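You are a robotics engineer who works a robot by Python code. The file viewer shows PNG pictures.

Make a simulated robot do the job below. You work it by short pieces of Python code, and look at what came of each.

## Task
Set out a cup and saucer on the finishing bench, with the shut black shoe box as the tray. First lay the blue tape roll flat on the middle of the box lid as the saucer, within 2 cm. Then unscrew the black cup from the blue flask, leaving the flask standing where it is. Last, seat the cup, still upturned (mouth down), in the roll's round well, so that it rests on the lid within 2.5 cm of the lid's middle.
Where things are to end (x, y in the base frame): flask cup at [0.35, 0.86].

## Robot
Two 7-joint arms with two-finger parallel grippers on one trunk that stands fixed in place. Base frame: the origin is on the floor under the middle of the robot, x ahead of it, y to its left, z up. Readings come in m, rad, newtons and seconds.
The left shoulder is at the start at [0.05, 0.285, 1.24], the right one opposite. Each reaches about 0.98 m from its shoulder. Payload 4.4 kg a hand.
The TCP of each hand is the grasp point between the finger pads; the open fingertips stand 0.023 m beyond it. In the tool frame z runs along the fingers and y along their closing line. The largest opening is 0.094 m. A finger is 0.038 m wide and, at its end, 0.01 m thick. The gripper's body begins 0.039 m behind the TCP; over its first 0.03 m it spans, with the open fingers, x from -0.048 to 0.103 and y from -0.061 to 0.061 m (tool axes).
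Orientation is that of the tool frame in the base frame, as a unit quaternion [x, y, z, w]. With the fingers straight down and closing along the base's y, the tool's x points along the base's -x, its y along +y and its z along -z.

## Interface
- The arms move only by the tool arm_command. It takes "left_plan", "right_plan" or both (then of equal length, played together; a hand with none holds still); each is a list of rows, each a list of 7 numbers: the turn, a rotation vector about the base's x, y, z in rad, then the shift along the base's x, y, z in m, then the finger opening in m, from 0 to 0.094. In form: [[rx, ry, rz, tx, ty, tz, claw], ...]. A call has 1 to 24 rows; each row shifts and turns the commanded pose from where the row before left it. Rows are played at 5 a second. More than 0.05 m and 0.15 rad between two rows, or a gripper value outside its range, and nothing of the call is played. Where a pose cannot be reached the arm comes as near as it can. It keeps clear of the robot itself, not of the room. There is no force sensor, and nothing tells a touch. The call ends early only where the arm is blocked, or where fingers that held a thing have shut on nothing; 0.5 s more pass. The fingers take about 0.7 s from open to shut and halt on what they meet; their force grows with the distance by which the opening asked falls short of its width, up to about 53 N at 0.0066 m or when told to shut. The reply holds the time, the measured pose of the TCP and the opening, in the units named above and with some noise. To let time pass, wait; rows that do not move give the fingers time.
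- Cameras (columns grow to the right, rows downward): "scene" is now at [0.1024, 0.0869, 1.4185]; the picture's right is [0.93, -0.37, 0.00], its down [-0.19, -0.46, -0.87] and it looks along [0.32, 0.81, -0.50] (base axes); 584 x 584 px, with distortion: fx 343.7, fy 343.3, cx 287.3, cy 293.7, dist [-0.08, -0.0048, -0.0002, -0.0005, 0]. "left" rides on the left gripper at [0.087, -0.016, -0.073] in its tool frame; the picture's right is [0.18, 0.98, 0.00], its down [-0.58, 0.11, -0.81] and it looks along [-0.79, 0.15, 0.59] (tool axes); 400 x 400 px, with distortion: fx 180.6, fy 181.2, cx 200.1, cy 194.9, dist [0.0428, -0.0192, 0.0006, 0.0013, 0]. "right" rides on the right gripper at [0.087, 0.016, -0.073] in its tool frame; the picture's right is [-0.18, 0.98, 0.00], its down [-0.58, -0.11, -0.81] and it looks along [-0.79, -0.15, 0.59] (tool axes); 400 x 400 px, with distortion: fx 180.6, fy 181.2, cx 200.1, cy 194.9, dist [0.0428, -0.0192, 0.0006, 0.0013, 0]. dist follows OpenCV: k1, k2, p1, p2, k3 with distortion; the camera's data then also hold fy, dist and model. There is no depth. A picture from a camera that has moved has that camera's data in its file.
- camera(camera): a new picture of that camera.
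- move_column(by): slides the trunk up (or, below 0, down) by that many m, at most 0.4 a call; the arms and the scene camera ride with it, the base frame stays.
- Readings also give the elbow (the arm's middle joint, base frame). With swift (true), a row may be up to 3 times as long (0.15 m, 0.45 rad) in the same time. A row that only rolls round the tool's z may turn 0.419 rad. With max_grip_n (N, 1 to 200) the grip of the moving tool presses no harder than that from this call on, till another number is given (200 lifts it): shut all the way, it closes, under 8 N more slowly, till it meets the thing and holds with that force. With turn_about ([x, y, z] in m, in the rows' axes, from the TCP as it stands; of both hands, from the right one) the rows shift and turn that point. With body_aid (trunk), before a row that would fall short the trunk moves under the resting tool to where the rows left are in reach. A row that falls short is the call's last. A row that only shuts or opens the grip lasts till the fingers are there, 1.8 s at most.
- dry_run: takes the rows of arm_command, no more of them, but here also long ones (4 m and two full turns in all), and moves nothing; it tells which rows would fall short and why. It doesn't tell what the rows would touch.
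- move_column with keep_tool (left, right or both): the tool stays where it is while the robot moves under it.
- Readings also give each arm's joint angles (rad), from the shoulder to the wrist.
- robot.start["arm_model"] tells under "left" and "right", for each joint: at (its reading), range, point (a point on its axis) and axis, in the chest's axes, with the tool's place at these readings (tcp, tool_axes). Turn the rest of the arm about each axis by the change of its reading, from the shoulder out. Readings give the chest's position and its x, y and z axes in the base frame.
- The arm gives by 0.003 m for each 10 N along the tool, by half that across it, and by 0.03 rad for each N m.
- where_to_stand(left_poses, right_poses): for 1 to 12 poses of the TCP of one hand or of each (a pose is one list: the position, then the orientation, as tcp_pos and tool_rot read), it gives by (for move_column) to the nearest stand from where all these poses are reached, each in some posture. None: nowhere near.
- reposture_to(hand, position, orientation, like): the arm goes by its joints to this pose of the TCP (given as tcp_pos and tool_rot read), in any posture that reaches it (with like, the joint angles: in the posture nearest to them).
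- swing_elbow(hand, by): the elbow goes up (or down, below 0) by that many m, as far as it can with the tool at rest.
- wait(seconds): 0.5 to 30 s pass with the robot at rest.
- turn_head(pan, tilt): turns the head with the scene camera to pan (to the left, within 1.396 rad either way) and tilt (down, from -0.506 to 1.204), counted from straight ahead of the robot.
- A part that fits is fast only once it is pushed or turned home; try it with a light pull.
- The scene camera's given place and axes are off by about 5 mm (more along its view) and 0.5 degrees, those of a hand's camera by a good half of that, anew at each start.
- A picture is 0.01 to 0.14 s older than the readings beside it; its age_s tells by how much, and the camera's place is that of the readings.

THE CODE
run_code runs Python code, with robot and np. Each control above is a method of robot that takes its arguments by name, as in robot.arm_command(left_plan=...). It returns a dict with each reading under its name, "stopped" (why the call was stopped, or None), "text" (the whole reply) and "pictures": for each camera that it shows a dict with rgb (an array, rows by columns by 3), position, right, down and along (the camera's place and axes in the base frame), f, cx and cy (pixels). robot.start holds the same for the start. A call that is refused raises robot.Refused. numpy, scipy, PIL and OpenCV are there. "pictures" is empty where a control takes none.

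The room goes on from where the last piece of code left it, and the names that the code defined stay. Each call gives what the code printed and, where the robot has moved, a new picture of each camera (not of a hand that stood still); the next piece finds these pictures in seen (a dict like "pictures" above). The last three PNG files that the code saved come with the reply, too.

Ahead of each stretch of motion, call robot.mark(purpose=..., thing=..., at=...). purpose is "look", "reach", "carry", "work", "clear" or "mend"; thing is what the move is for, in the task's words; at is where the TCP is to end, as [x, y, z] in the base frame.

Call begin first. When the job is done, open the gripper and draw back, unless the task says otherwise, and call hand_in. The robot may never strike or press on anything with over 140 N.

Request:
begin()

```text
The code runs in /workdir/runs/start0.
time: 0.0
left_tcp_pos: [0.4191, 0.5438, 1.3011]
left_tool_rot: [-0.001, 1.0, 0.0, 0.0]
left_gripper_width: 0.0941
left_joint angles: [0.133, 1.908, 0.192, 1.922, 2.004, -1.747, 0.401]
left_elbow: [0.0513, 0.6803, 1.3828]
right_tcp_pos: [0.4288, 0.0636, 1.3459]
right_tool_rot: [-0.001, 1.0, 0.0, 0.0]
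right_gripper_width: 0.0941
right_joint angles: [1.946, 0.134, -1.306, 1.674, -1.155, 1.827, -1.497]
right_elbow: [0.4393, -0.3213, 1.3995]
trunk travel left (down, up): [-0.32, 0.244]
chest position: [0.0003, -0.0012, 1.2401]
chest axes: [[1.0, 0.0, 0.0], [0.0, 1.0, 0.0], [0.0, 0.0, 1.0]]
head pan, tilt: [1.189, 0.518]
at 0 s; pictures: scene, right, left
```

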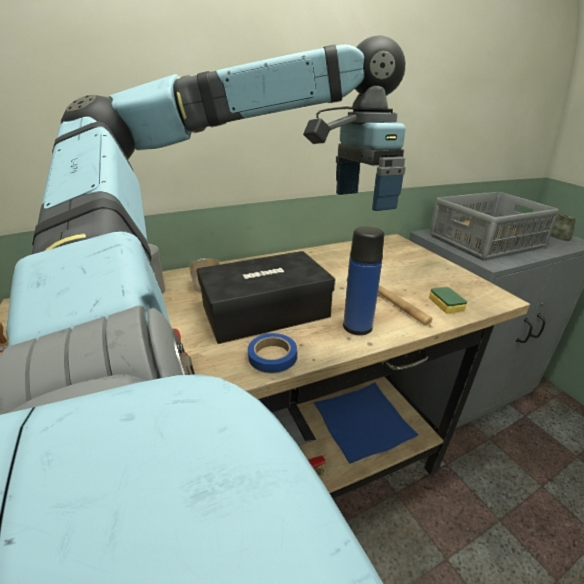

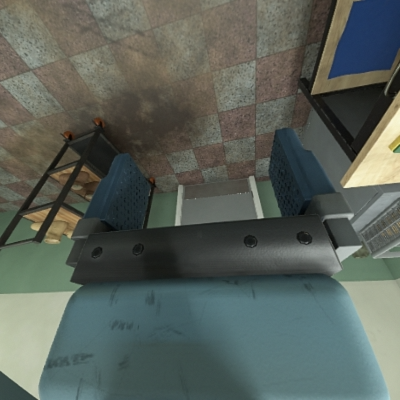

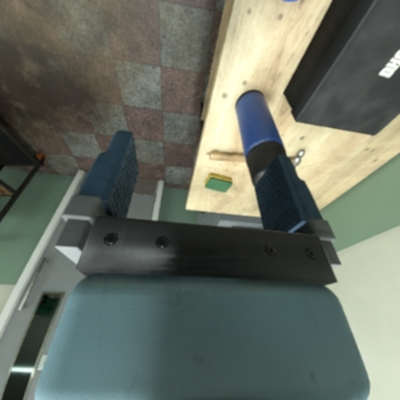

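```python
import cv2, json
from PIL import Image
from scipy.spatial.transform import Rotation as R
S=robot.start
print(S.keys())
for k,p in S['pictures'].items():
    print(k,{a:b for a,b in p.items() if a!='rgb'})
print(S['arm_model'])
def save(p,name,box=None,sc=2):
    im=p['rgb'] if isinstance(p,dict) else p
    im=np.asarray(im).astype(np.uint8)
    if box: im=im[box[1]:box[3],box[0]:box[2]]
    im=cv2.resize(im,None,fx=sc,fy=sc,interpolation=cv2.INTER_CUBIC)
    Image.fromarray(im).save(name)
save(S['pictures']['scene'],'a.png',(170,210,420,400),5)
save(S['pictures']['left'],'b.png',None,3)
```

```text
dict_keys(['stopped', 'text', 'time', 'left_tcp_pos', 'left_tool_rot', 'left_gripper_width', 'left_joint angles', 'left_elbow', 'right_tcp_pos', 'right_tool_rot', 'right_gripper_width', 'right_joint angles', 'right_elbow', 'trunk travel left (down, up)', 'chest position', 'chest axes', 'head pan, tilt', 'pictures', 'arm_model'])
scene {'position': array([0.1024, 0.0869, 1.4185]), 'right': array([ 0.9276, -0.3737,  0.    ]), 'down': array([-0.1853, -0.4599, -0.8684]), 'along': array([ 0.3245,  0.8055, -0.4958]), 'f': 343.7, 'cx': 287.3, 'cy': 293.7, 'fy': 343.3, 'dist': array([-0.08  , -0.0048, -0.0002, -0.0005,  0.    ]), 'model': 'radial', 'age_s': 0.048}
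right {'position': array([0.3403, 0.0794, 1.4189]), 'right': array([ 1.855e-01,  9.827e-01, -5.000e-04]), 'down': array([ 0.5824, -0.1096,  0.8055]), 'along': array([ 0.7915, -0.1497, -0.5926]), 'f': 180.6, 'cx': 200.1, 'cy': 194.9, 'fy': 181.2, 'dist': array([ 0.0428, -0.0192,  0.0006,  0.0013,  0.    ]), 'model': 'radial', 'age_s': 0.018}
left {'position': array([0.3321, 0.5257, 1.3736]), 'right': array([-1.853e-01,  9.827e-01, -8.000e-04]), 'down': array([0.5802, 0.11  , 0.807 ]), 'along': array([ 0.7931,  0.149 , -0.5905]), 'f': 180.6, 'cx': 200.1, 'cy': 194.9, 'fy': 181.2, 'dist': array([ 0.0428, -0.0192,  0.0006,  0.0013,  0.    ]), 'model': 'radial', 'age_s': 0.038}
{'left': {'at': [0.1323, 1.90712, 0.19129, 1.92126, 2.00399, -1.74777, 0.4009], 'range': [[-1.15192, 2.96706], [-0.40143, 2.56563], [-2.56563, 2.56563], [0.03491, 2.51327], [-2.86234, 2.86234], [-2.00713, 2.00713], [-3.00197, 3.00197]], 'point': [[0.05, 0.2094, 0.0], [0.05, 0.285, 0.0], [0.0445, 0.4039, 0.0412], [0.0507, 0.6802, 0.1435], [0.1725, 0.6485, 0.1744], [0.4191, 0.5443, 0.2224], [0.4191, 0.5443, 0.1674]], 'axis': [[0.0, -1.0, 0.0], [0.9913, 0.0, 0.1319], [0.0435, -0.944, -0.3271], [0.3106, 0.324, -0.8936], [-0.9068, 0.3829, -0.1764], [-0.3891, -0.9212, 0.0004], [-0.0001, 0.0005, 1.0]], 'slides': [False, False, False, False, False, False, False], 'tcp': [0.4191, 0.5443, 0.0604], 'tool_axes': [[-1.0, -0.0013, -0.0001], [-0.0013, 1.0, -0.0005], [0.0001, -0.0005, -1.0]]}, 'right': {'at': [1.94569, 0.13439, -1.30481, 1.67307, -1.15523, 1.82701, -1.49732], 'range': [[-1.15192, 2.96706], [-0.40143, 2.56563], [-2.56563, 2.56563], [0.03491, 2.51327], [-2.86234, 2.86234], [-2.00713, 2.00713], [-3.00197, 3.00197]], 'point': [[0.05, -0.2094, 0.0], [0.05, -0.285, 0.0], [0.1662, -0.3019, 0.0457], [0.4378,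 -0.3221, 0.1582], [0.4472, -0.1994, 0.1985], [0.4281, 0.0631, 0.2674], [0.4281, 0.0631, 0.2124]], 'axis': [[0.0, -1.0, 0.0], [0.3661, 0.0, -0.9306], [0.9222, -0.134, 0.3628], [-0.386, -0.2605, 0.8849], [-0.0703, 0.9648, 0.2534], [-0.9974, -0.0726, -0.0002], [0.0002, 0.0, -1.0]], 'slides': [False, False, False, False, False, False, False], 'tcp': [0.4281, 0.0631, 0.1054], 'tool_axes': [[-1.0, 0.0007, -0.0002], [0.0007, 1.0, 0.0], [0.0002, 0.0, -1.0]]}}
at 0 s; pictures: a.png, b.png
```

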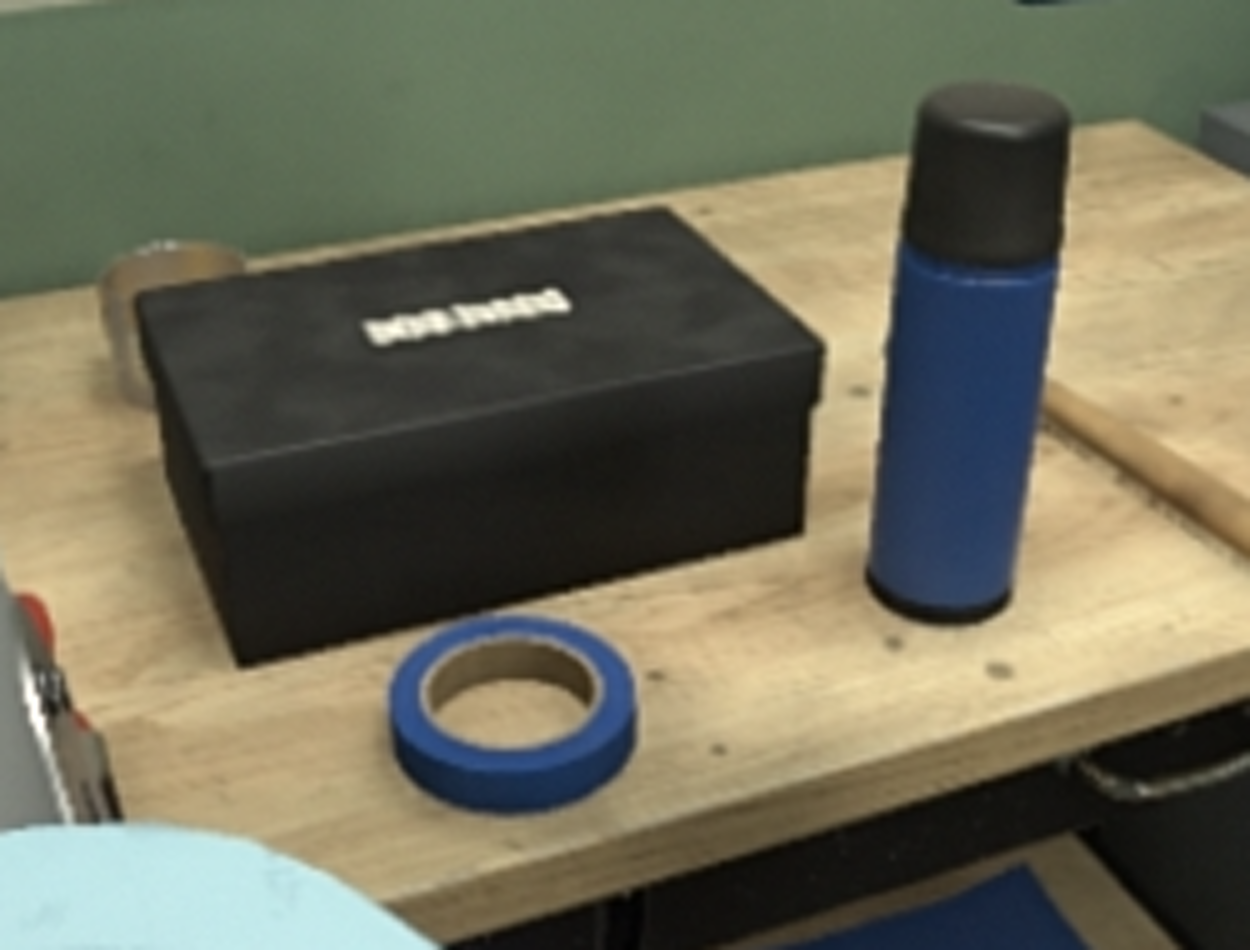

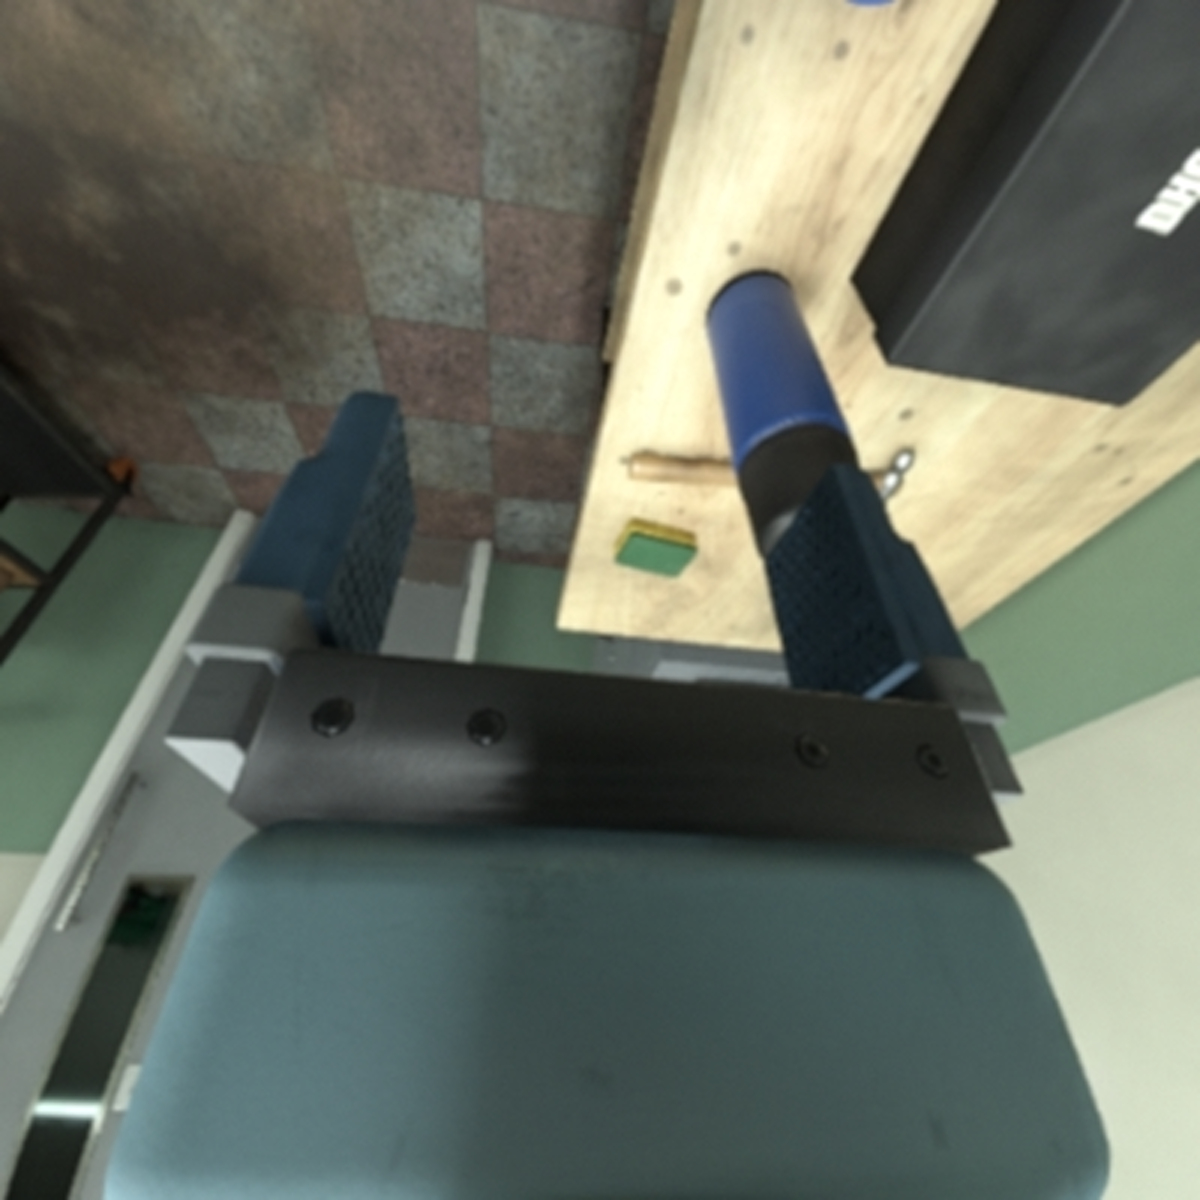

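```python
def K(p): return np.array([[p['f'],0,p['cx']],[0,p['fy'],p['cy']],[0,0,1]])
def Rc(p): return np.array([p['right'],p['down'],p['along']]).T
def ray(p,uv):
    x=cv2.undistortPointsIter(np.array([[uv]],float),K(p),np.array(p['dist']),None,None,(3,100,1e-9))[0,0]
    d=Rc(p)@np.array([x[0],x[1],1]); return np.array(p['position']),d/np.linalg.norm(d)
def onz(p,uv,z):
    o,d=ray(p,uv); return o+d*(z-o[2])/d[2]
def proj(p,X):
    X=np.atleast_2d(X); Y=(X-p['position'])@Rc(p)
    return cv2.projectPoints(Y.astype(float),np.zeros(3),np.zeros(3),K(p),np.array(p['dist']))[0][:,0]
def tri(*obs):
    A=np.zeros((3,3));b=np.zeros(3);L=[]
    for p,uv in obs:
        o,d=ray(p,uv);M=np.eye(3)-np.outer(d,d);A+=M;b+=M@o;L.append((o,M))
    X=np.linalg.solve(A,b); return X.round(4),[round(float(np.linalg.norm(M@(X-o))),4) for o,M in L]
def un(uv,box=(0,0),sc=3): return ((uv[0]+.5)/sc-.5+box[0],(uv[1]+.5)/sc-.5+box[1])
sc0=S['pictures']['scene'];l0=S['pictures']['left']
s=lambda *uv: un(uv,(170,210),5)
l=lambda *uv: un(uv)
for a,b in [((893,643),(734,247)),((997,669),(674,287)),((718,749),(747,35)),((656,676),(842,49)),((824,345),(890,363)),((667,208),(1120,405)),((803,533),(853,279)),((859,391),(906,413))]:
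    print(tri((sc0,s(*a)),(l0,l(*b))))
print(tri((sc0,(530,305)),(l0,l(558,628))))
```

```text
(array([0.5012, 0.6653, 0.8996]), [0.0021, 0.0021])
(array([0.5381, 0.6275, 0.8999]), [0.0026, 0.0026])
(array([0.388, 0.629, 0.896]), [0.0027, 0.0027])
(array([0.3835, 0.6903, 0.8949]), [0.0023, 0.0023])
(array([0.5102, 0.7686, 1.0155]), [0.0025, 0.0025])
(array([0.509 , 0.9582, 1.0171]), [0.0043, 0.0043])
(array([0.5072, 0.7717, 0.8984]), [0.0019, 0.0019])
(array([0.6117, 0.8922, 0.9051]), [0.003, 0.003])
(array([1.1036, 0.5974, 0.8955]), [0.0008, 0.0008])
at 0 s; pictures: none, as the robot has not moved
```

```python
for zt in (0.895,0.90):
  zl=zt+0.117
  C=np.array([onz(sc0,s(*a),zl) for a in [(824,345),(667,208),(137,296),(210,468)]]);print(C.round(4),C.mean(0))
  print('bottom',onz(sc0,s(240,667),zt),onz(sc0,s(803,533),zt))
  for h in (0.024,):
    print('outer',[onz(sc0,s(*a),zt+h).round(4) for a in [(388,700),(636,685),(512,615),(512,769)]])
    print('inner',[onz(sc0,s(*a),zt+h).round(4) for a in [(428,697),(597,688),(512,641),(512,749)]])
  print(onz(sc0,s(512,812),zt),onz(sc0,s(512,679),zt))
  print('flask',[onz(sc0,s(*a),zt).round(4) for a in [(868,580),(1012,590),(940,625)]])
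save(sc0,'a.png',(240,320,310,380),14)
save(sc0,'b.png',(325,220,405,345),9)
save(l0,'c.png',(220,70,320,200),8)
```

```text
[[0.5111 0.775  1.012 ]
 [0.5107 0.9723 1.012 ]
 [0.1898 0.9684 1.012 ]
 [0.1918 0.7713 1.012 ]] [0.35084152 0.87172459 1.012     ]
bottom [0.19406275 0.77402706 0.895     ] [0.50801072 0.77683385 0.895     ]
outer [array([0.2478, 0.6933, 0.919 ]), array([0.3574, 0.6611, 0.919 ]), array([0.3227, 0.734 , 0.919 ]), array([0.2845, 0.6278, 0.919 ])]
inner [array([0.2655, 0.6886, 0.919 ]), array([0.3399, 0.6658, 0.919 ]), array([0.3156, 0.7142, 0.919 ]), array([0.289 , 0.6402, 0.919 ])]
[0.28369046 0.62703762 0.895     ] [0.31550441 0.715559   0.895     ]
flask [array([0.5186, 0.7238, 0.895 ]), array([0.5845, 0.6869, 0.895 ]), array([0.5327, 0.6749, 0.895 ])]
[[0.5061 0.7665 1.017 ]
 [0.5057 0.9614 1.017 ]
 [0.1887 0.9575 1.017 ]
 [0.1907 0.7628 1.017 ]] [0.34778566 0.86207115 1.017     ]
bottom [0.19318727 0.76746424 0.9       ] [0.5041367  0.77024422 0.9       ]
outer [array([0.2464, 0.6872, 0.924 ]), array([0.3549, 0.6554, 0.924 ]), array([0.3205, 0.7276, 0.924 ]), array([0.2827, 0.6224, 0.924 ])]
inner [array([0.2639, 0.6826, 0.924 ]), array([0.3375, 0.66  , 0.924 ]), array([0.3135, 0.7079, 0.924 ]), array([0.2871, 0.6347, 0.924 ])]
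[0.28195893 0.62187872 0.9       ] [0.31346902 0.70955462 0.9       ]
flask [array([0.5147, 0.7177, 0.9   ]), array([0.5799, 0.6812, 0.9   ]), array([0.5286, 0.6692, 0.9   ])]
at 0 s; pictures: a.png, b.png, c.png
```

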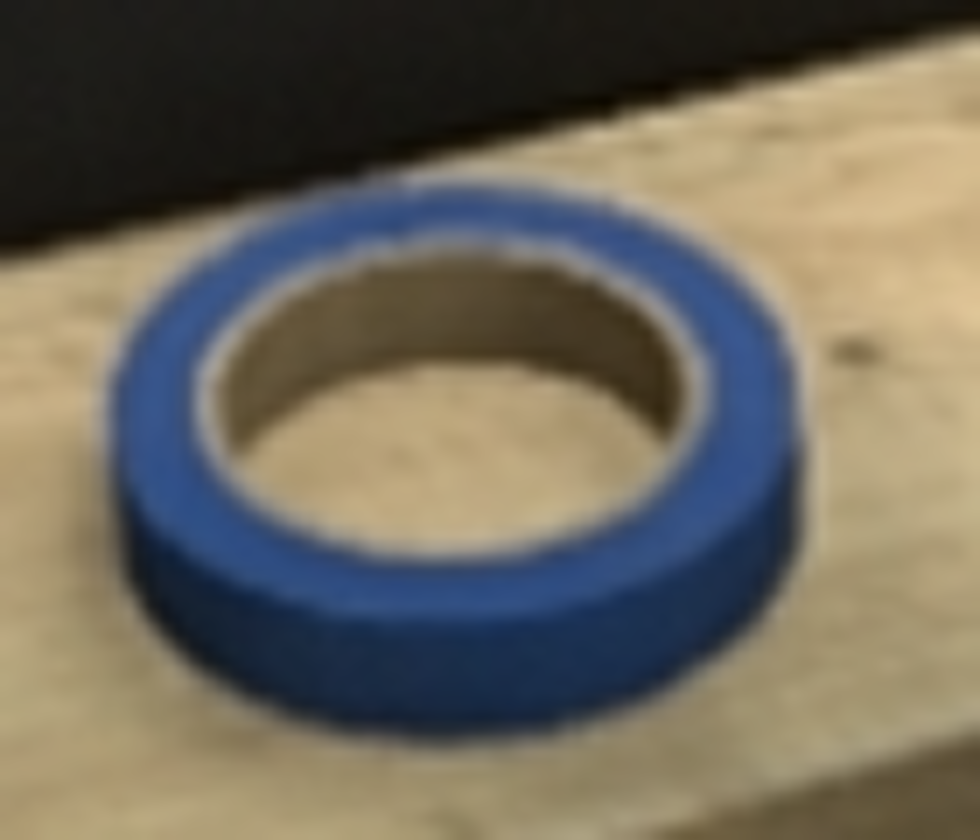

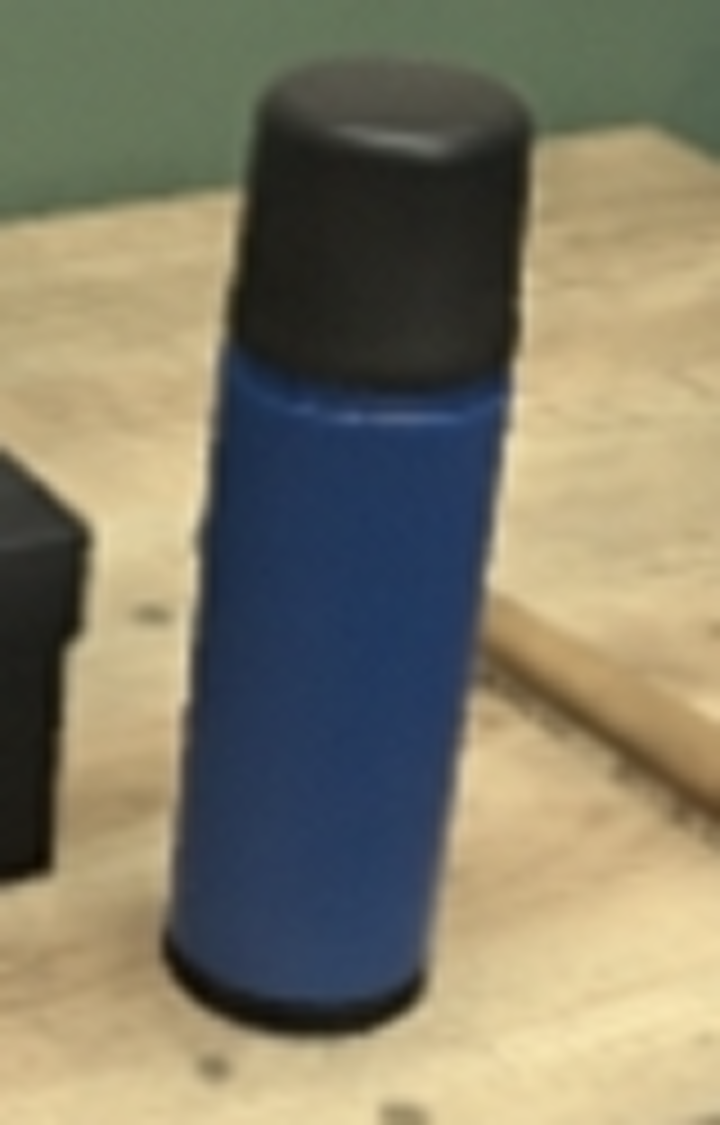

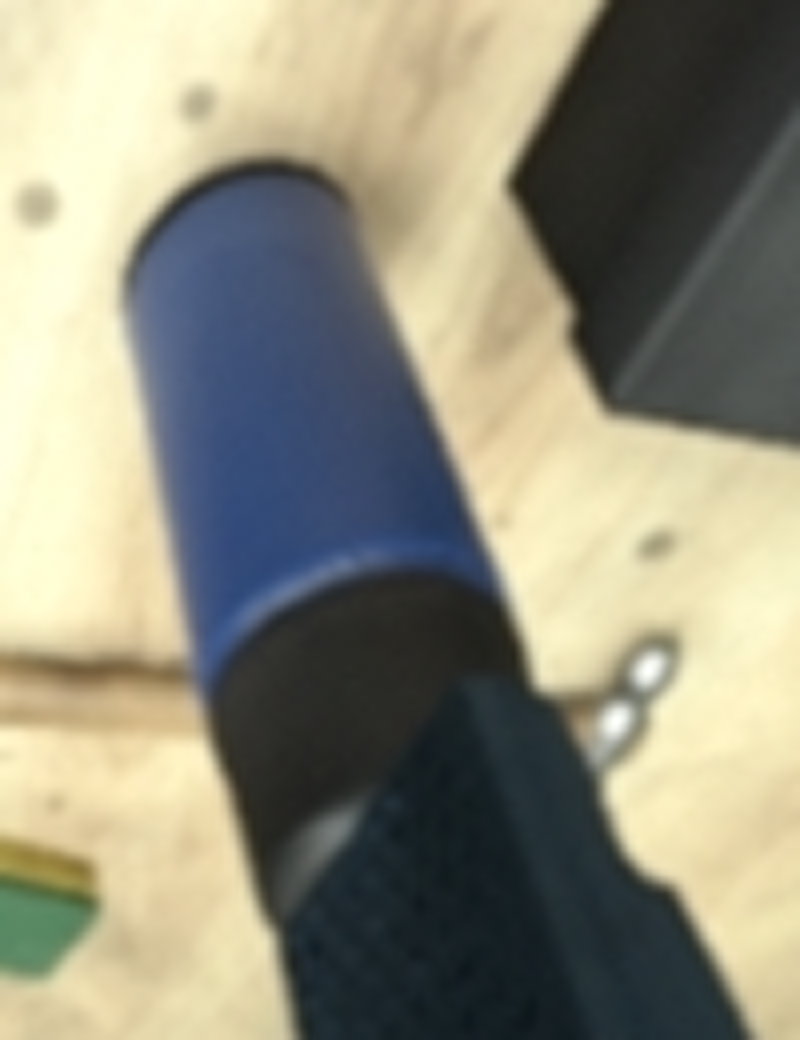

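```python
from scipy.optimize import least_squares
sb=lambda *uv: un(uv,(325,220),9); lc=lambda *uv: un(uv,(220,70),8)
def axd(p,uv,c):
    o,d=ray(p,uv); n=d[:2]/np.linalg.norm(d[:2]); v=np.array(c[:2])-o[:2]
    t=v@n/np.linalg.norm(d[:2])
    return abs(n[0]*v[1]-n[1]*v[0]), o[2]+t*d[2]
E=[(sc0,sb(214,430)),(sc0,sb(188,700)),(sc0,sb(170,900)),(sc0,sb(506,430)),(sc0,sb(468,700)),(sc0,sb(433,920)),(l0,lc(133,340)),(l0,lc(191,620)),(l0,lc(372,260)),(l0,lc(483,540))]
r=least_squares(lambda x:[axd(p,uv,x)[0]-x[2] for p,uv in E],[0.548,0.70,0.036]);print(r.x,r.fun.round(4))
for uv in [(229,320),(521,335),(256,125),(533,135)]: print(axd(sc0,sb(*uv),r.x))
print('top',axd(sc0,sb(395,100),r.x))
print(robot.where_to_stand(right_poses=[[0.548,0.70,1.03]+list(R.from_matrix(np.array([[0,0,1],[0.893,-0.45,0],[0.45,0.893,0]]).T).as_quat())]))
d=robot.dry_run(left_plan=[[0,0,0,-0.118,0.084,-0.28,0.055],[0,0,0,0,0,-0.094,0.055],[0,0,0,0,0,0.16,0.055],[0,0,0,0.05,0.19,0,0.055],[0,0,0,0,0,-0.043,0.055]])
print(d)
```

```text
[0.53934648 0.68972487 0.03605149] [ 0.0013  0.0013  0.0008  0.0005  0.0009  0.0004 -0.001  -0.0009 -0.0014
 -0.002 ]
(np.float64(0.03617685146979527), np.float64(1.1045565730365163))
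(np.float64(0.036864359936082336), np.float64(1.1084256937607226))
(np.float64(0.03403945708592404), np.float64(1.1572247599283538))
(np.float64(0.032984968622286004), np.float64(1.1609241229844804))
top (np.float64(0.0009783276820587439), np.float64(1.1662234057047147))
{'stopped': None, 'text': 'by: None', 'by': None, 'pictures': {}}
{'stopped': None, 'text': 'every row is in reach', 'every row is in reach': '', 'pictures': {}}
at 0 s; pictures: scene
```

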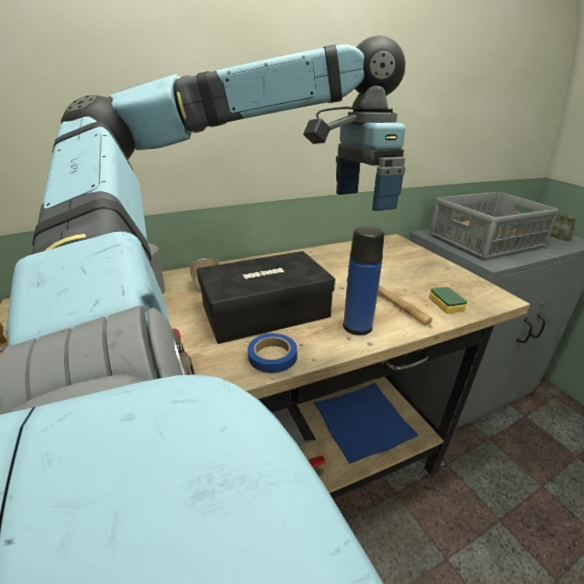

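```python
cmd={'p':np.array([0.4191,0.5438,1.3011]),'yaw':0.0,'w':0.094}
LOG=[]
def show(r):
    q=R.from_quat(r['left_tool_rot']); e=(q*R.from_quat([0,1,0,0]).inv()).as_euler('zyx')
    print('t',r['time'],'stop',r['stopped'],'tcp',r['left_tcp_pos'],'err',((np.array(r['left_tcp_pos'])-cmd['p'])*1000).round(1),'ypr',e.round(4),'cmdyaw',round(cmd['yaw'],3),'w',r['left_gripper_width'])
    print('  q',r['left_joint angles'],'elbow',r['left_elbow'],'chest',r['chest position'])
def play(rows,**kw):
    r=robot.arm_command(left_plan=[[float(x) for x in a] for a in rows],**kw)
    A=np.array(rows);cmd['p']=cmd['p']+A[:,3:6].sum(0);cmd['yaw']+=A[:,2].sum();cmd['w']=A[-1,6]
    LOG.append(r);show(r);return r
def mk(pts,yaw=None,w=None,n=None,step=0.04):
    # Bezier through control points, eased
    P=np.array([cmd['p']]+[np.array(p,float) for p in pts]); from math import comb
    N=len(P)-1;t=np.linspace(0,1,400)[:,None]
    B=sum(comb(N,i)*t**i*(1-t)**(N-i)*P[i] for i in range(N+1))
    L=np.r_[0,np.cumsum(np.linalg.norm(np.diff(B,axis=0),axis=1))]+np.linspace(0,1e-9,400)
    dy=0 if yaw is None else yaw-cmd['yaw']; w=cmd['w'] if w is None else w
    if n is None: n=int(max(2,np.ceil(1.25*L[-1]/step),np.ceil(1.25*abs(dy)/0.145)))
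    u=np.linspace(0,1,n+1);u=0.5*u+0.5*(3*u**2-2*u**3)
    X=np.array([np.interp(u*L[-1],L,B[:,k]) for k in range(3)]).T
    return [[0,0,dy*(u[i+1]-u[i]),*(X[i+1]-X[i]),cmd['w']+(w-cmd['w'])*u[i+1]] for i in range(n)]
robot.mark(purpose='reach',thing='blue tape roll',at=[0.299,0.624,0.926])
r=play(mk([[0.299,0.624,1.15],[0.299,0.624,1.02]],w=0.056))
print(r['text']); print(r['pictures'].keys())
```

```text
t 2.9 stop None tcp [0.2994, 0.625, 1.0185] err [ 0.4  1.  -1.5] ypr [-0.002 -0.002 -0.002] cmdyaw 0.0 w 0.0549
  q [0.651, 2.03, -1.112, 2.152, 1.679, -1.04, 0.183] elbow [-0.0477, 0.6719, 1.382] chest [0.0003, -0.0013, 1.2399]
time: 2.9
left_tcp_pos: [0.2994, 0.625, 1.0185]
left_tool_rot: [0.001, 1.0, -0.001, 0.001]
left_gripper_width: 0.0549
left_joint angles: [0.651, 2.03, -1.112, 2.152, 1.679, -1.04, 0.183]
left_elbow: [-0.0477, 0.6719, 1.382]
right_tcp_pos: [0.4288, 0.0635, 1.346]
right_tool_rot: [-0.001, 1.0, 0.0, 0.0]
right_gripper_width: 0.0941
right_joint angles: [1.946, 0.134, -1.304, 1.672, -1.155, 1.827, -1.497]
right_elbow: [0.441, -0.3194, 1.3963]
left joints allow a turn about the tool's z of: [3.142, -2.793]
trunk travel left (down, up): [-0.32, 0.244]
chest position: [0.0003, -0.0013, 1.2399]
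chest axes: [[1.0, 0.0, 0.0], [0.0, 1.0, 0.0001], [0.0, -0.0001, 1.0]]
head pan, tilt: [1.189, 0.518]
dict_keys([])
at 3 s; pictures: scene, left
```

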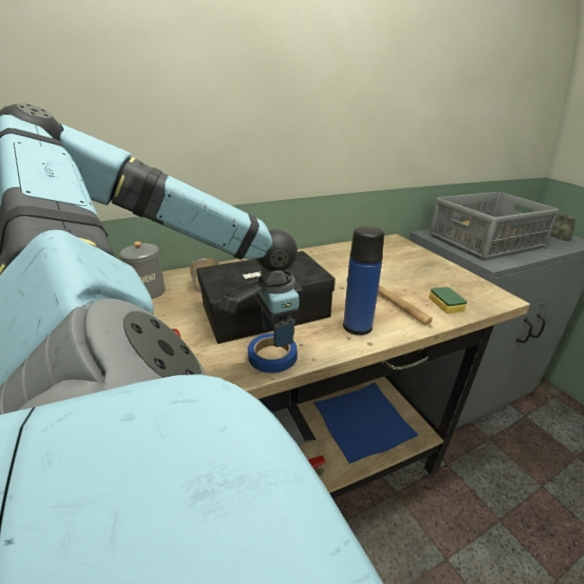

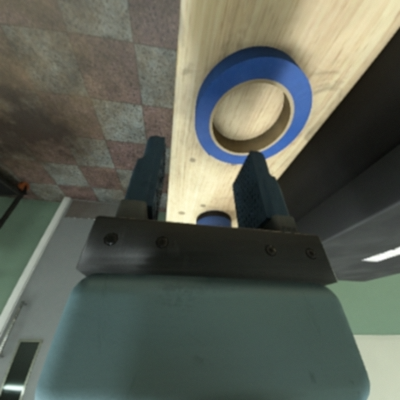

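```python
l1=seen['left'];sc1=seen['scene']
print({a:b for a,b in l1.items() if a!='rgb'})
save(l1,'a.png',(160,30,330,240),6)
save(sc1,'b.png',(215,240,325,380),8)
```

```text
{'position': array([0.2119, 0.607 , 1.0917]), 'right': array([-0.1814,  0.9834, -0.0045]), 'down': array([0.5799, 0.1106, 0.8072]), 'along': array([ 0.7943,  0.1439, -0.5903]), 'f': 180.6, 'cx': 200.1, 'cy': 194.9, 'fy': 181.2, 'dist': array([ 0.0428, -0.0192,  0.0006,  0.0013,  0.    ]), 'model': 'radial', 'age_s': 0.034}
at 3 s; pictures: a.png, b.png
```

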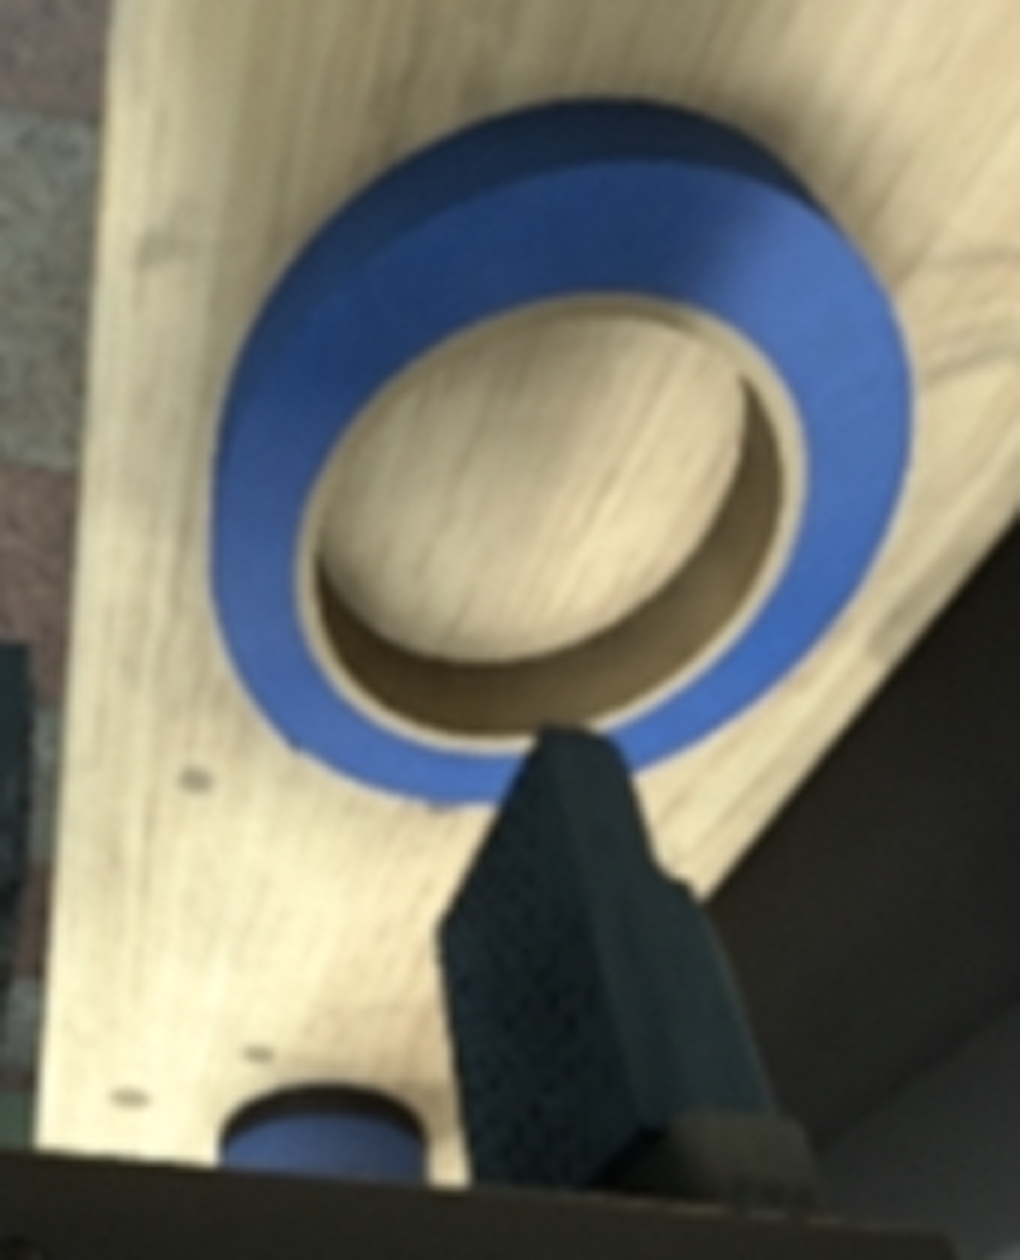

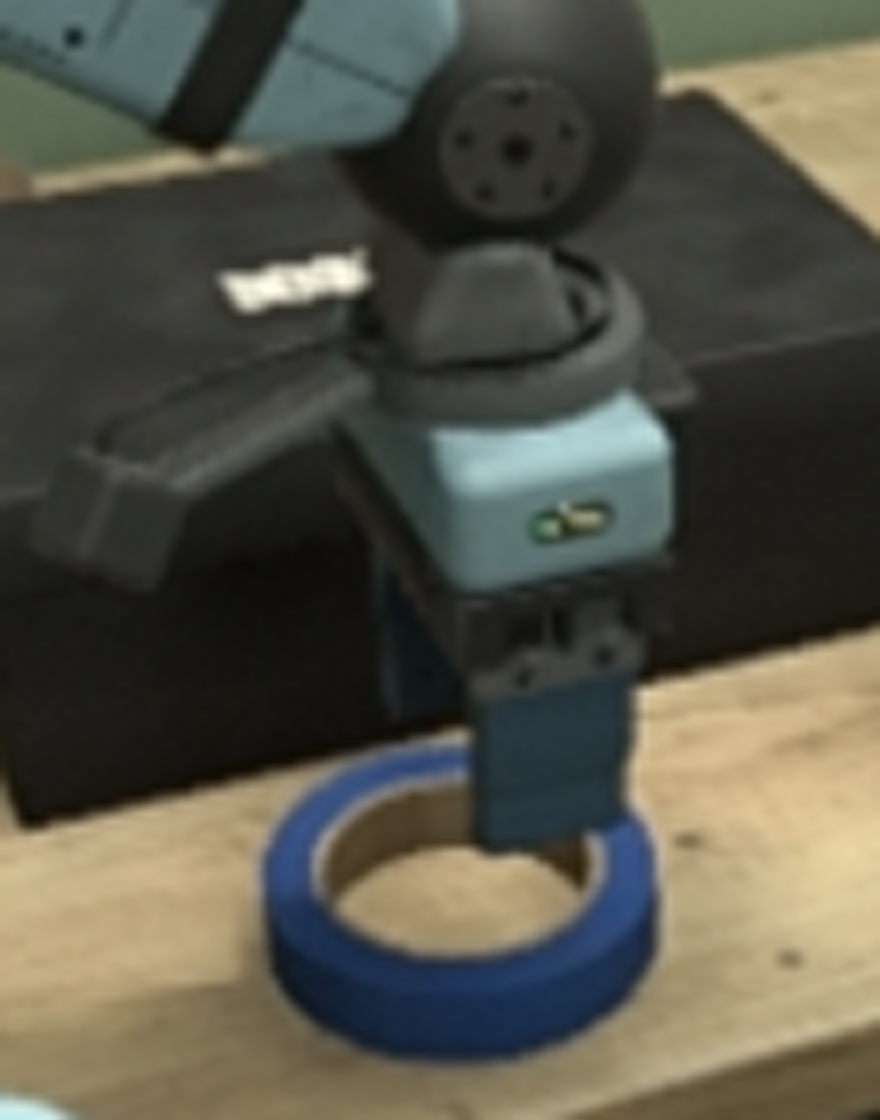

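```python
la=lambda *uv: un(uv,(160,30),6); s1=lambda *uv: un(uv,(215,240),8)
def tool(r,v): return np.array(r['left_tcp_pos'])+R.from_quat(r['left_tool_rot']).apply(v)
r1=LOG[0]
w=0.0549
print(proj(l1,tool(r1,[[0.019,w/2,0.023],[-0.019,w/2,0.023]])),la(546,726),la(440,925))
print(proj(sc1,tool(r1,[[0.019,-w/2-0.01,0.023],[-0.019,-w/2-0.01,0.023]])),s1(487,855),s1(625,820))
print(proj(l0,tool(S,[[0.019,.047,0.023],[-0.019,.047,0.023],[0.019,-.047,0.023],[-0.019,-.047,0.023]])),l(833,463),l(765,560),l(397,396),l(416,512))
print(tri((l0,l(747,35)),(l1,la(195,780))),tri((l0,l(734,247)),(l1,la(259,1053))),tri((l0,l(674,287)),(l1,la(129,1098))))
def circ(p,uvs,z):
    P=np.array([onz(p,uv,z)[:2] for uv in uvs]);r=least_squares(lambda x:np.linalg.norm(P-x[:2],axis=1)-x[2],[*P.mean(0),0.04]);return r.x.round(4),np.abs(r.fun).max().round(4)
outer=[la(*a) for a in [(650,159),(780,190),(885,300),(914,410),(875,570),(760,700),(660,763),(480,803),(340,778),(240,680),(211,560),(420,218)]]
inner=[la(*a) for a in [(783,480),(745,590),(640,698),(480,737),(370,697),(318,580),(750,378)]]
bot=[la(*a) for a in [(610,96),(480,122),(370,188),(730,122),(290,270)]]
ibot=[la(*a) for a in [(480,661),(380,632),(600,634),(700,540),(742,430)]]
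for z in (0.895,0.90,0.905): print(z,circ(l1,outer,z+.024),circ(l1,inner,z+.024),circ(l1,bot,z),circ(l1,ibot,z))
save(l1,'a.png',(100,120,320,290),5)
```

```text
[[250.53117359 143.97797669]
 [231.53833029 181.61854346]] (250.58333333333331, 150.58333333333331) (232.91666666666669, 183.75)
[[276.0716887  346.76835447]
 [293.99240927 342.28787768]] (275.4375, 346.4375) (292.6875, 342.0625)
[[278.39142705 148.35815017]
 [253.85924255 184.65520046]
 [129.74229105 124.67646916]
 [136.2802016  169.94484541]] (277.3333333333333, 154.0) (254.66666666666666, 186.33333333333334) (132.0, 131.66666666666666) (138.33333333333334, 170.33333333333334)
(array([0.3902, 0.6273, 0.8985]), [0.0001, 0.0001]) (array([0.5035, 0.665 , 0.8988]), [0.0003, 0.0003]) (array([0.5414, 0.6267, 0.8982]), [0.0003, 0.0003])
0.895 (array([0.3107, 0.6768, 0.0575]), np.float64(0.0009)) (array([0.3106, 0.6767, 0.0387]), np.float64(0.0008)) (array([0.3103, 0.6773, 0.0571]), np.float64(0.0001)) (array([0.311 , 0.6774, 0.0382]), np.float64(0.0005))
0.9 (array([0.3079, 0.6747, 0.0558]), np.float64(0.0008)) (array([0.3077, 0.6747, 0.0376]), np.float64(0.0007)) (array([0.3078, 0.6756, 0.0557]), np.float64(0.0001)) (array([0.3085, 0.6756, 0.0372]), np.float64(0.0005))
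0.905 (array([0.305 , 0.6727, 0.0542]), np.float64(0.0008)) (array([0.3049, 0.6727, 0.0364]), np.float64(0.0007)) (array([0.3053, 0.6738, 0.0542]), np.float64(0.0001)) (array([0.306 , 0.6738, 0.0362]), np.float64(0.0005))
at 3 s; pictures: a.png
```

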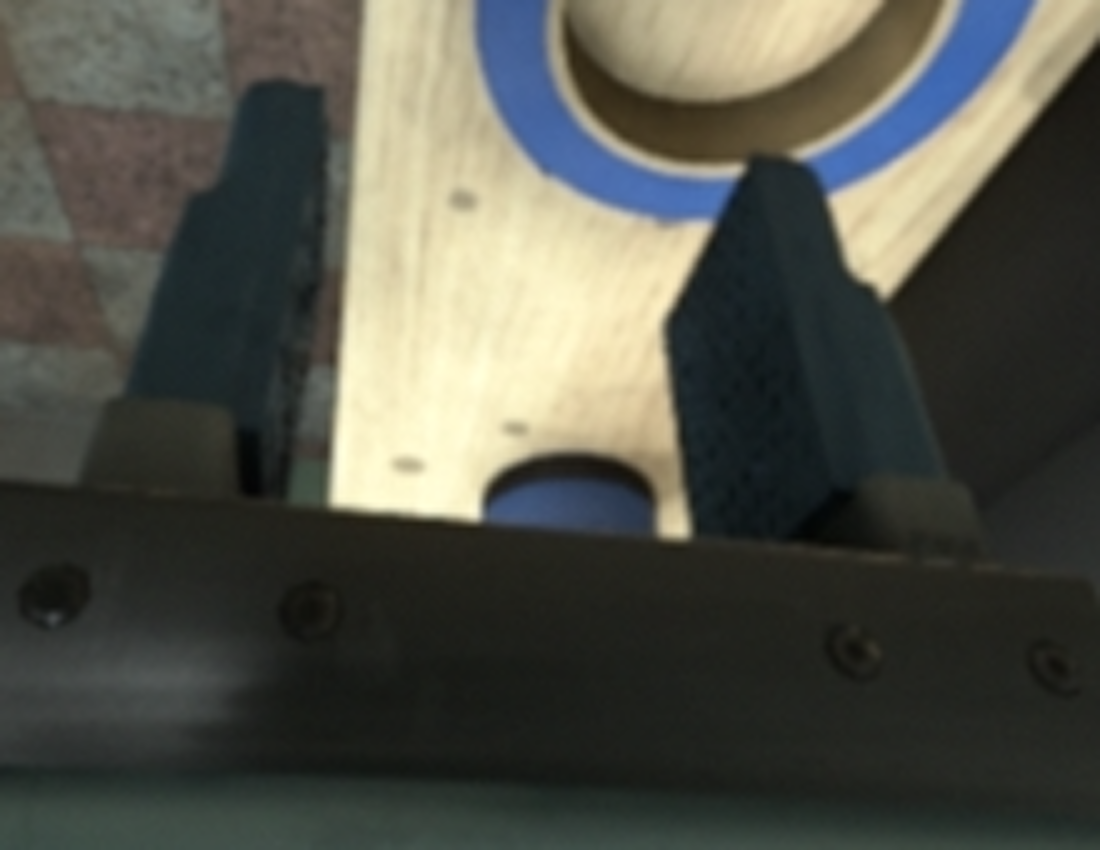

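```python
robot.mark(purpose='reach',thing='blue tape roll',at=[0.3045,0.628,0.927])
r=play(mk([[0.3043,0.628,0.97],[0.3043,0.628,0.9275]],step=0.03))
```

```text
t 4.3 stop None tcp [0.3029, 0.6292, 0.9281] err [-1.4  1.2  0.6] ypr [-0.002 -0.002 -0.002] cmdyaw 0.0 w 0.0549
  q [0.565, 1.888, -1.215, 2.07, 1.524, -0.897, 0.251] elbow [-0.0037, 0.6916, 1.3423] chest [0.0002, -0.0014, 1.2399]
at 4 s; pictures: scene, left
```

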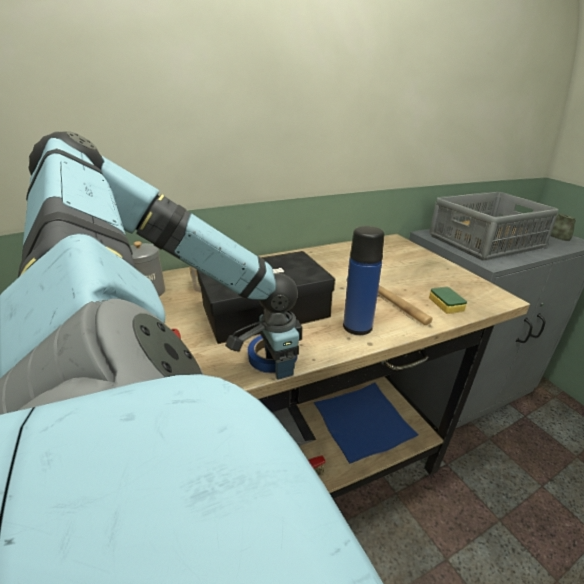

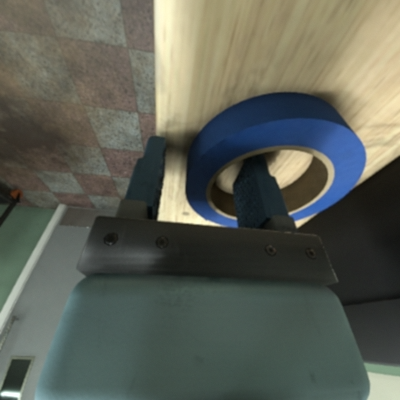

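```python
l2=seen['left'];sc2=seen['scene']
r=play([[0,0,0,0,0,0,0.0]],max_grip_n=30)
l3=robot.camera(camera='left')['pictures']['left']
save(l2,'a.png',(130,70,380,250),4);save(l3,'b.png',(130,70,380,250),4)
```

```text
t 6.2 stop None tcp [0.3029, 0.6292, 0.9282] err [-1.4  1.2  0.7] ypr [-0.002 -0.002 -0.002] cmdyaw 0.0 w 0.0219
  q [0.565, 1.888, -1.215, 2.07, 1.524, -0.897, 0.253] elbow [-0.0056, 0.6892, 1.3426] chest [0.0003, -0.0012, 1.2399]
at 6 s; pictures: scene, left, a.png, b.png
```

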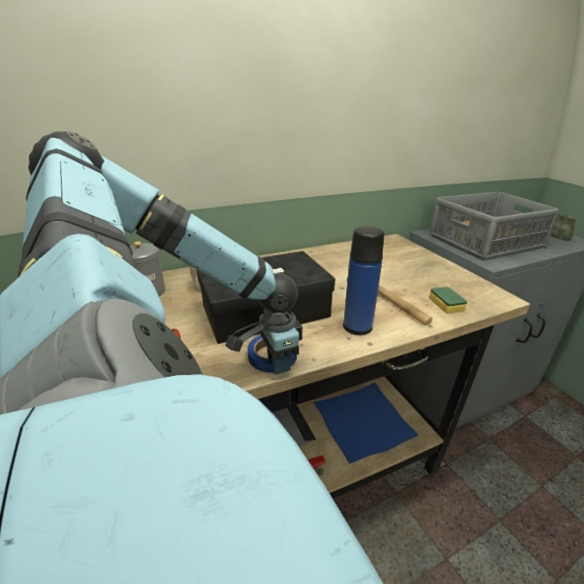

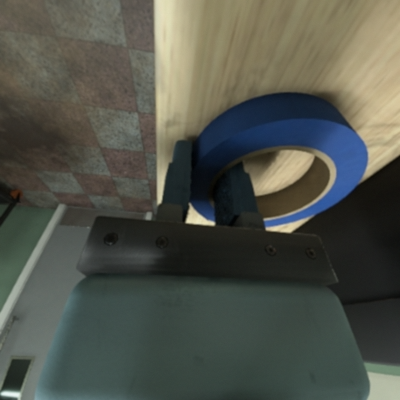

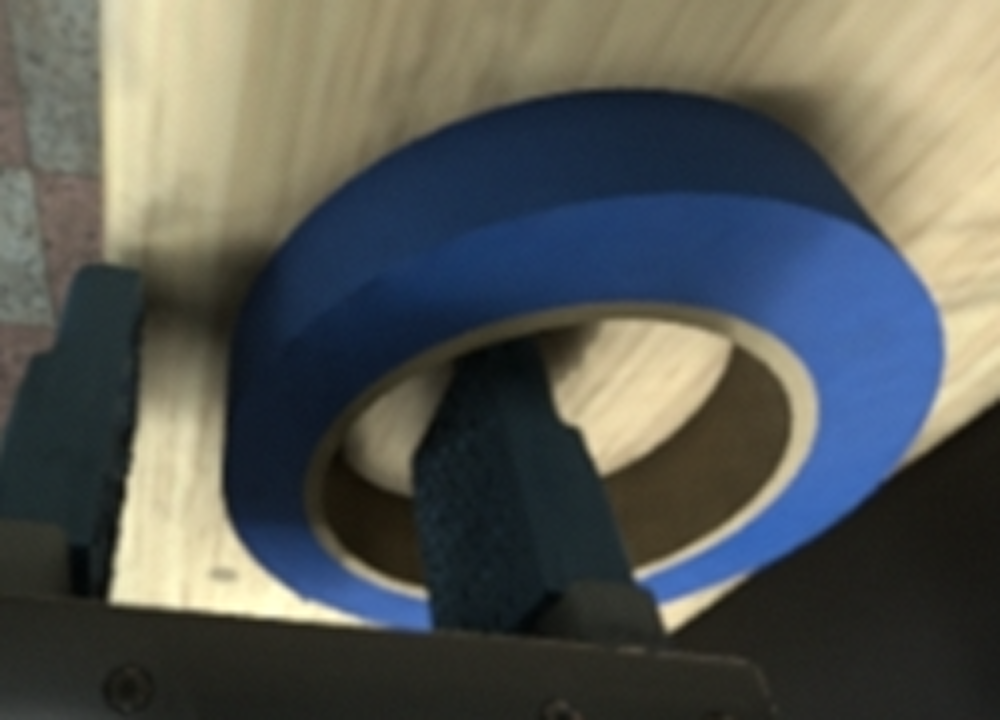

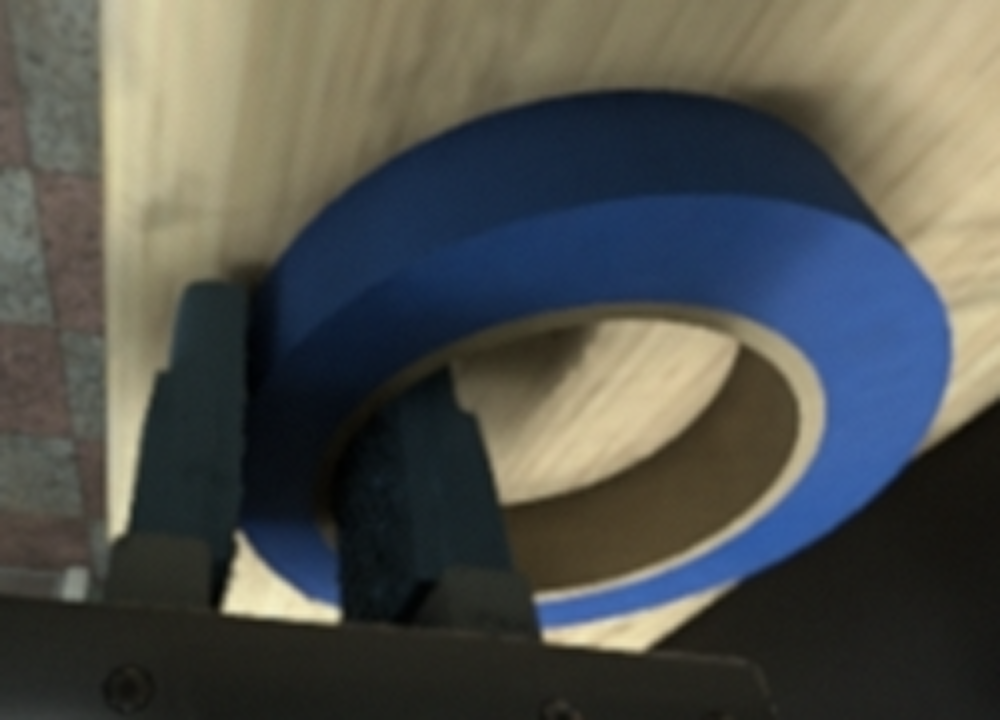

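```python
print(onz(l0,l(890,363),1.016),onz(l0,l(1120,405),1.016))
rows=mk([[0.304,0.628,1.10],[0.304,0.628,1.15],[0.3495,0.816,1.14],[0.3495,0.816,1.07]],step=0.032)
X=cmd['p']+np.cumsum(np.array(rows)[:,3:6],0);print(X.round(3))
assert all((x[1]+0.101<0.75) or (x[2]-0.03>1.035) for x in X)
robot.mark(purpose='carry',thing='blue tape roll',at=[0.3495,0.816,1.045])
r=play(rows)
```

```text
[0.51231163 0.76739875 1.016     ] [0.5131201  0.95713215 1.016     ]
[[0.304 0.628 0.942]
 [0.304 0.628 0.961]
 [0.304 0.629 0.984]
 [0.305 0.63  1.009]
 [0.305 0.633 1.037]
 [0.307 0.64  1.065]
 [0.31  0.654 1.092]
 [0.316 0.677 1.111]
 [0.323 0.705 1.121]
 [0.329 0.733 1.123]
 [0.336 0.76  1.119]
 [0.342 0.783 1.111]
 [0.346 0.802 1.099]
 [0.349 0.813 1.084]
 [0.35  0.816 1.07 ]]
t 9.6 stop None tcp [0.3508, 0.8159, 1.0697] err [ 1.3 -0.1 -0.3] ypr [-0.002 -0.004 -0.   ] cmdyaw 0.0 w 0.0213
  q [0.658, 1.897, -0.986, 1.566, 1.841, -1.276, -0.29] elbow [-0.015, 0.687, 1.3421] chest [0.0005, -0.0009, 1.2398]
at 10 s; pictures: scene, left
```

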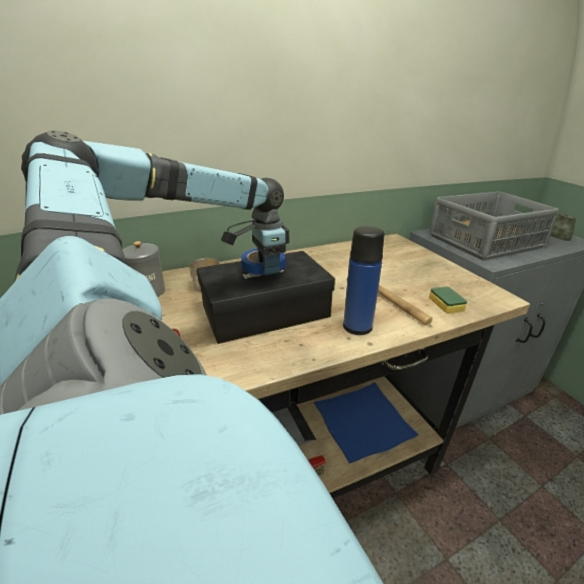

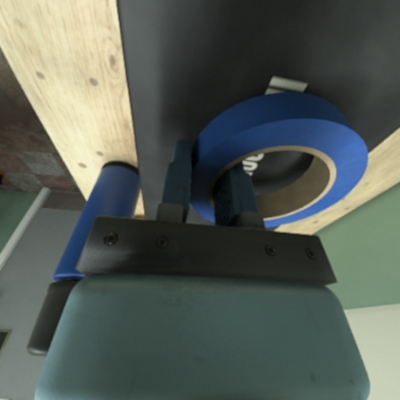

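```python
l4=seen['left'];sc4=seen['scene']
save(l4,'a.png',None,3);save(l4,'b.png',(130,70,380,250),4);save(sc4,'c.png',(190,215,345,345),7)
for z in (1.012,1.016,1.02):
    print(z,[onz(l4,uv,z).round(4) for uv in [(117,0),(128,90),(143,210),(399,127),(310,218)]])
```

```text
1.012 [array([0.2879, 0.7635, 1.012 ]), array([0.3302, 0.7633, 1.012 ]), array([0.4889, 0.7623, 1.012 ]), array([0.3204, 0.9711, 1.012 ]), array([0.4658, 1.0007, 1.012 ])]
1.016 [array([0.2871, 0.7647, 1.016 ]), array([0.3282, 0.7644, 1.016 ]), array([0.482 , 0.7635, 1.016 ]), array([0.3187, 0.9658, 1.016 ]), array([0.4596, 0.9945, 1.016 ])]
1.02 [array([0.2864, 0.7658, 1.02  ]), array([0.3261, 0.7656, 1.02  ]), array([0.475 , 0.7647, 1.02  ]), array([0.3169, 0.9606, 1.02  ]), array([0.4533, 0.9884, 1.02  ])]
at 10 s; pictures: a.png, b.png, c.png
```

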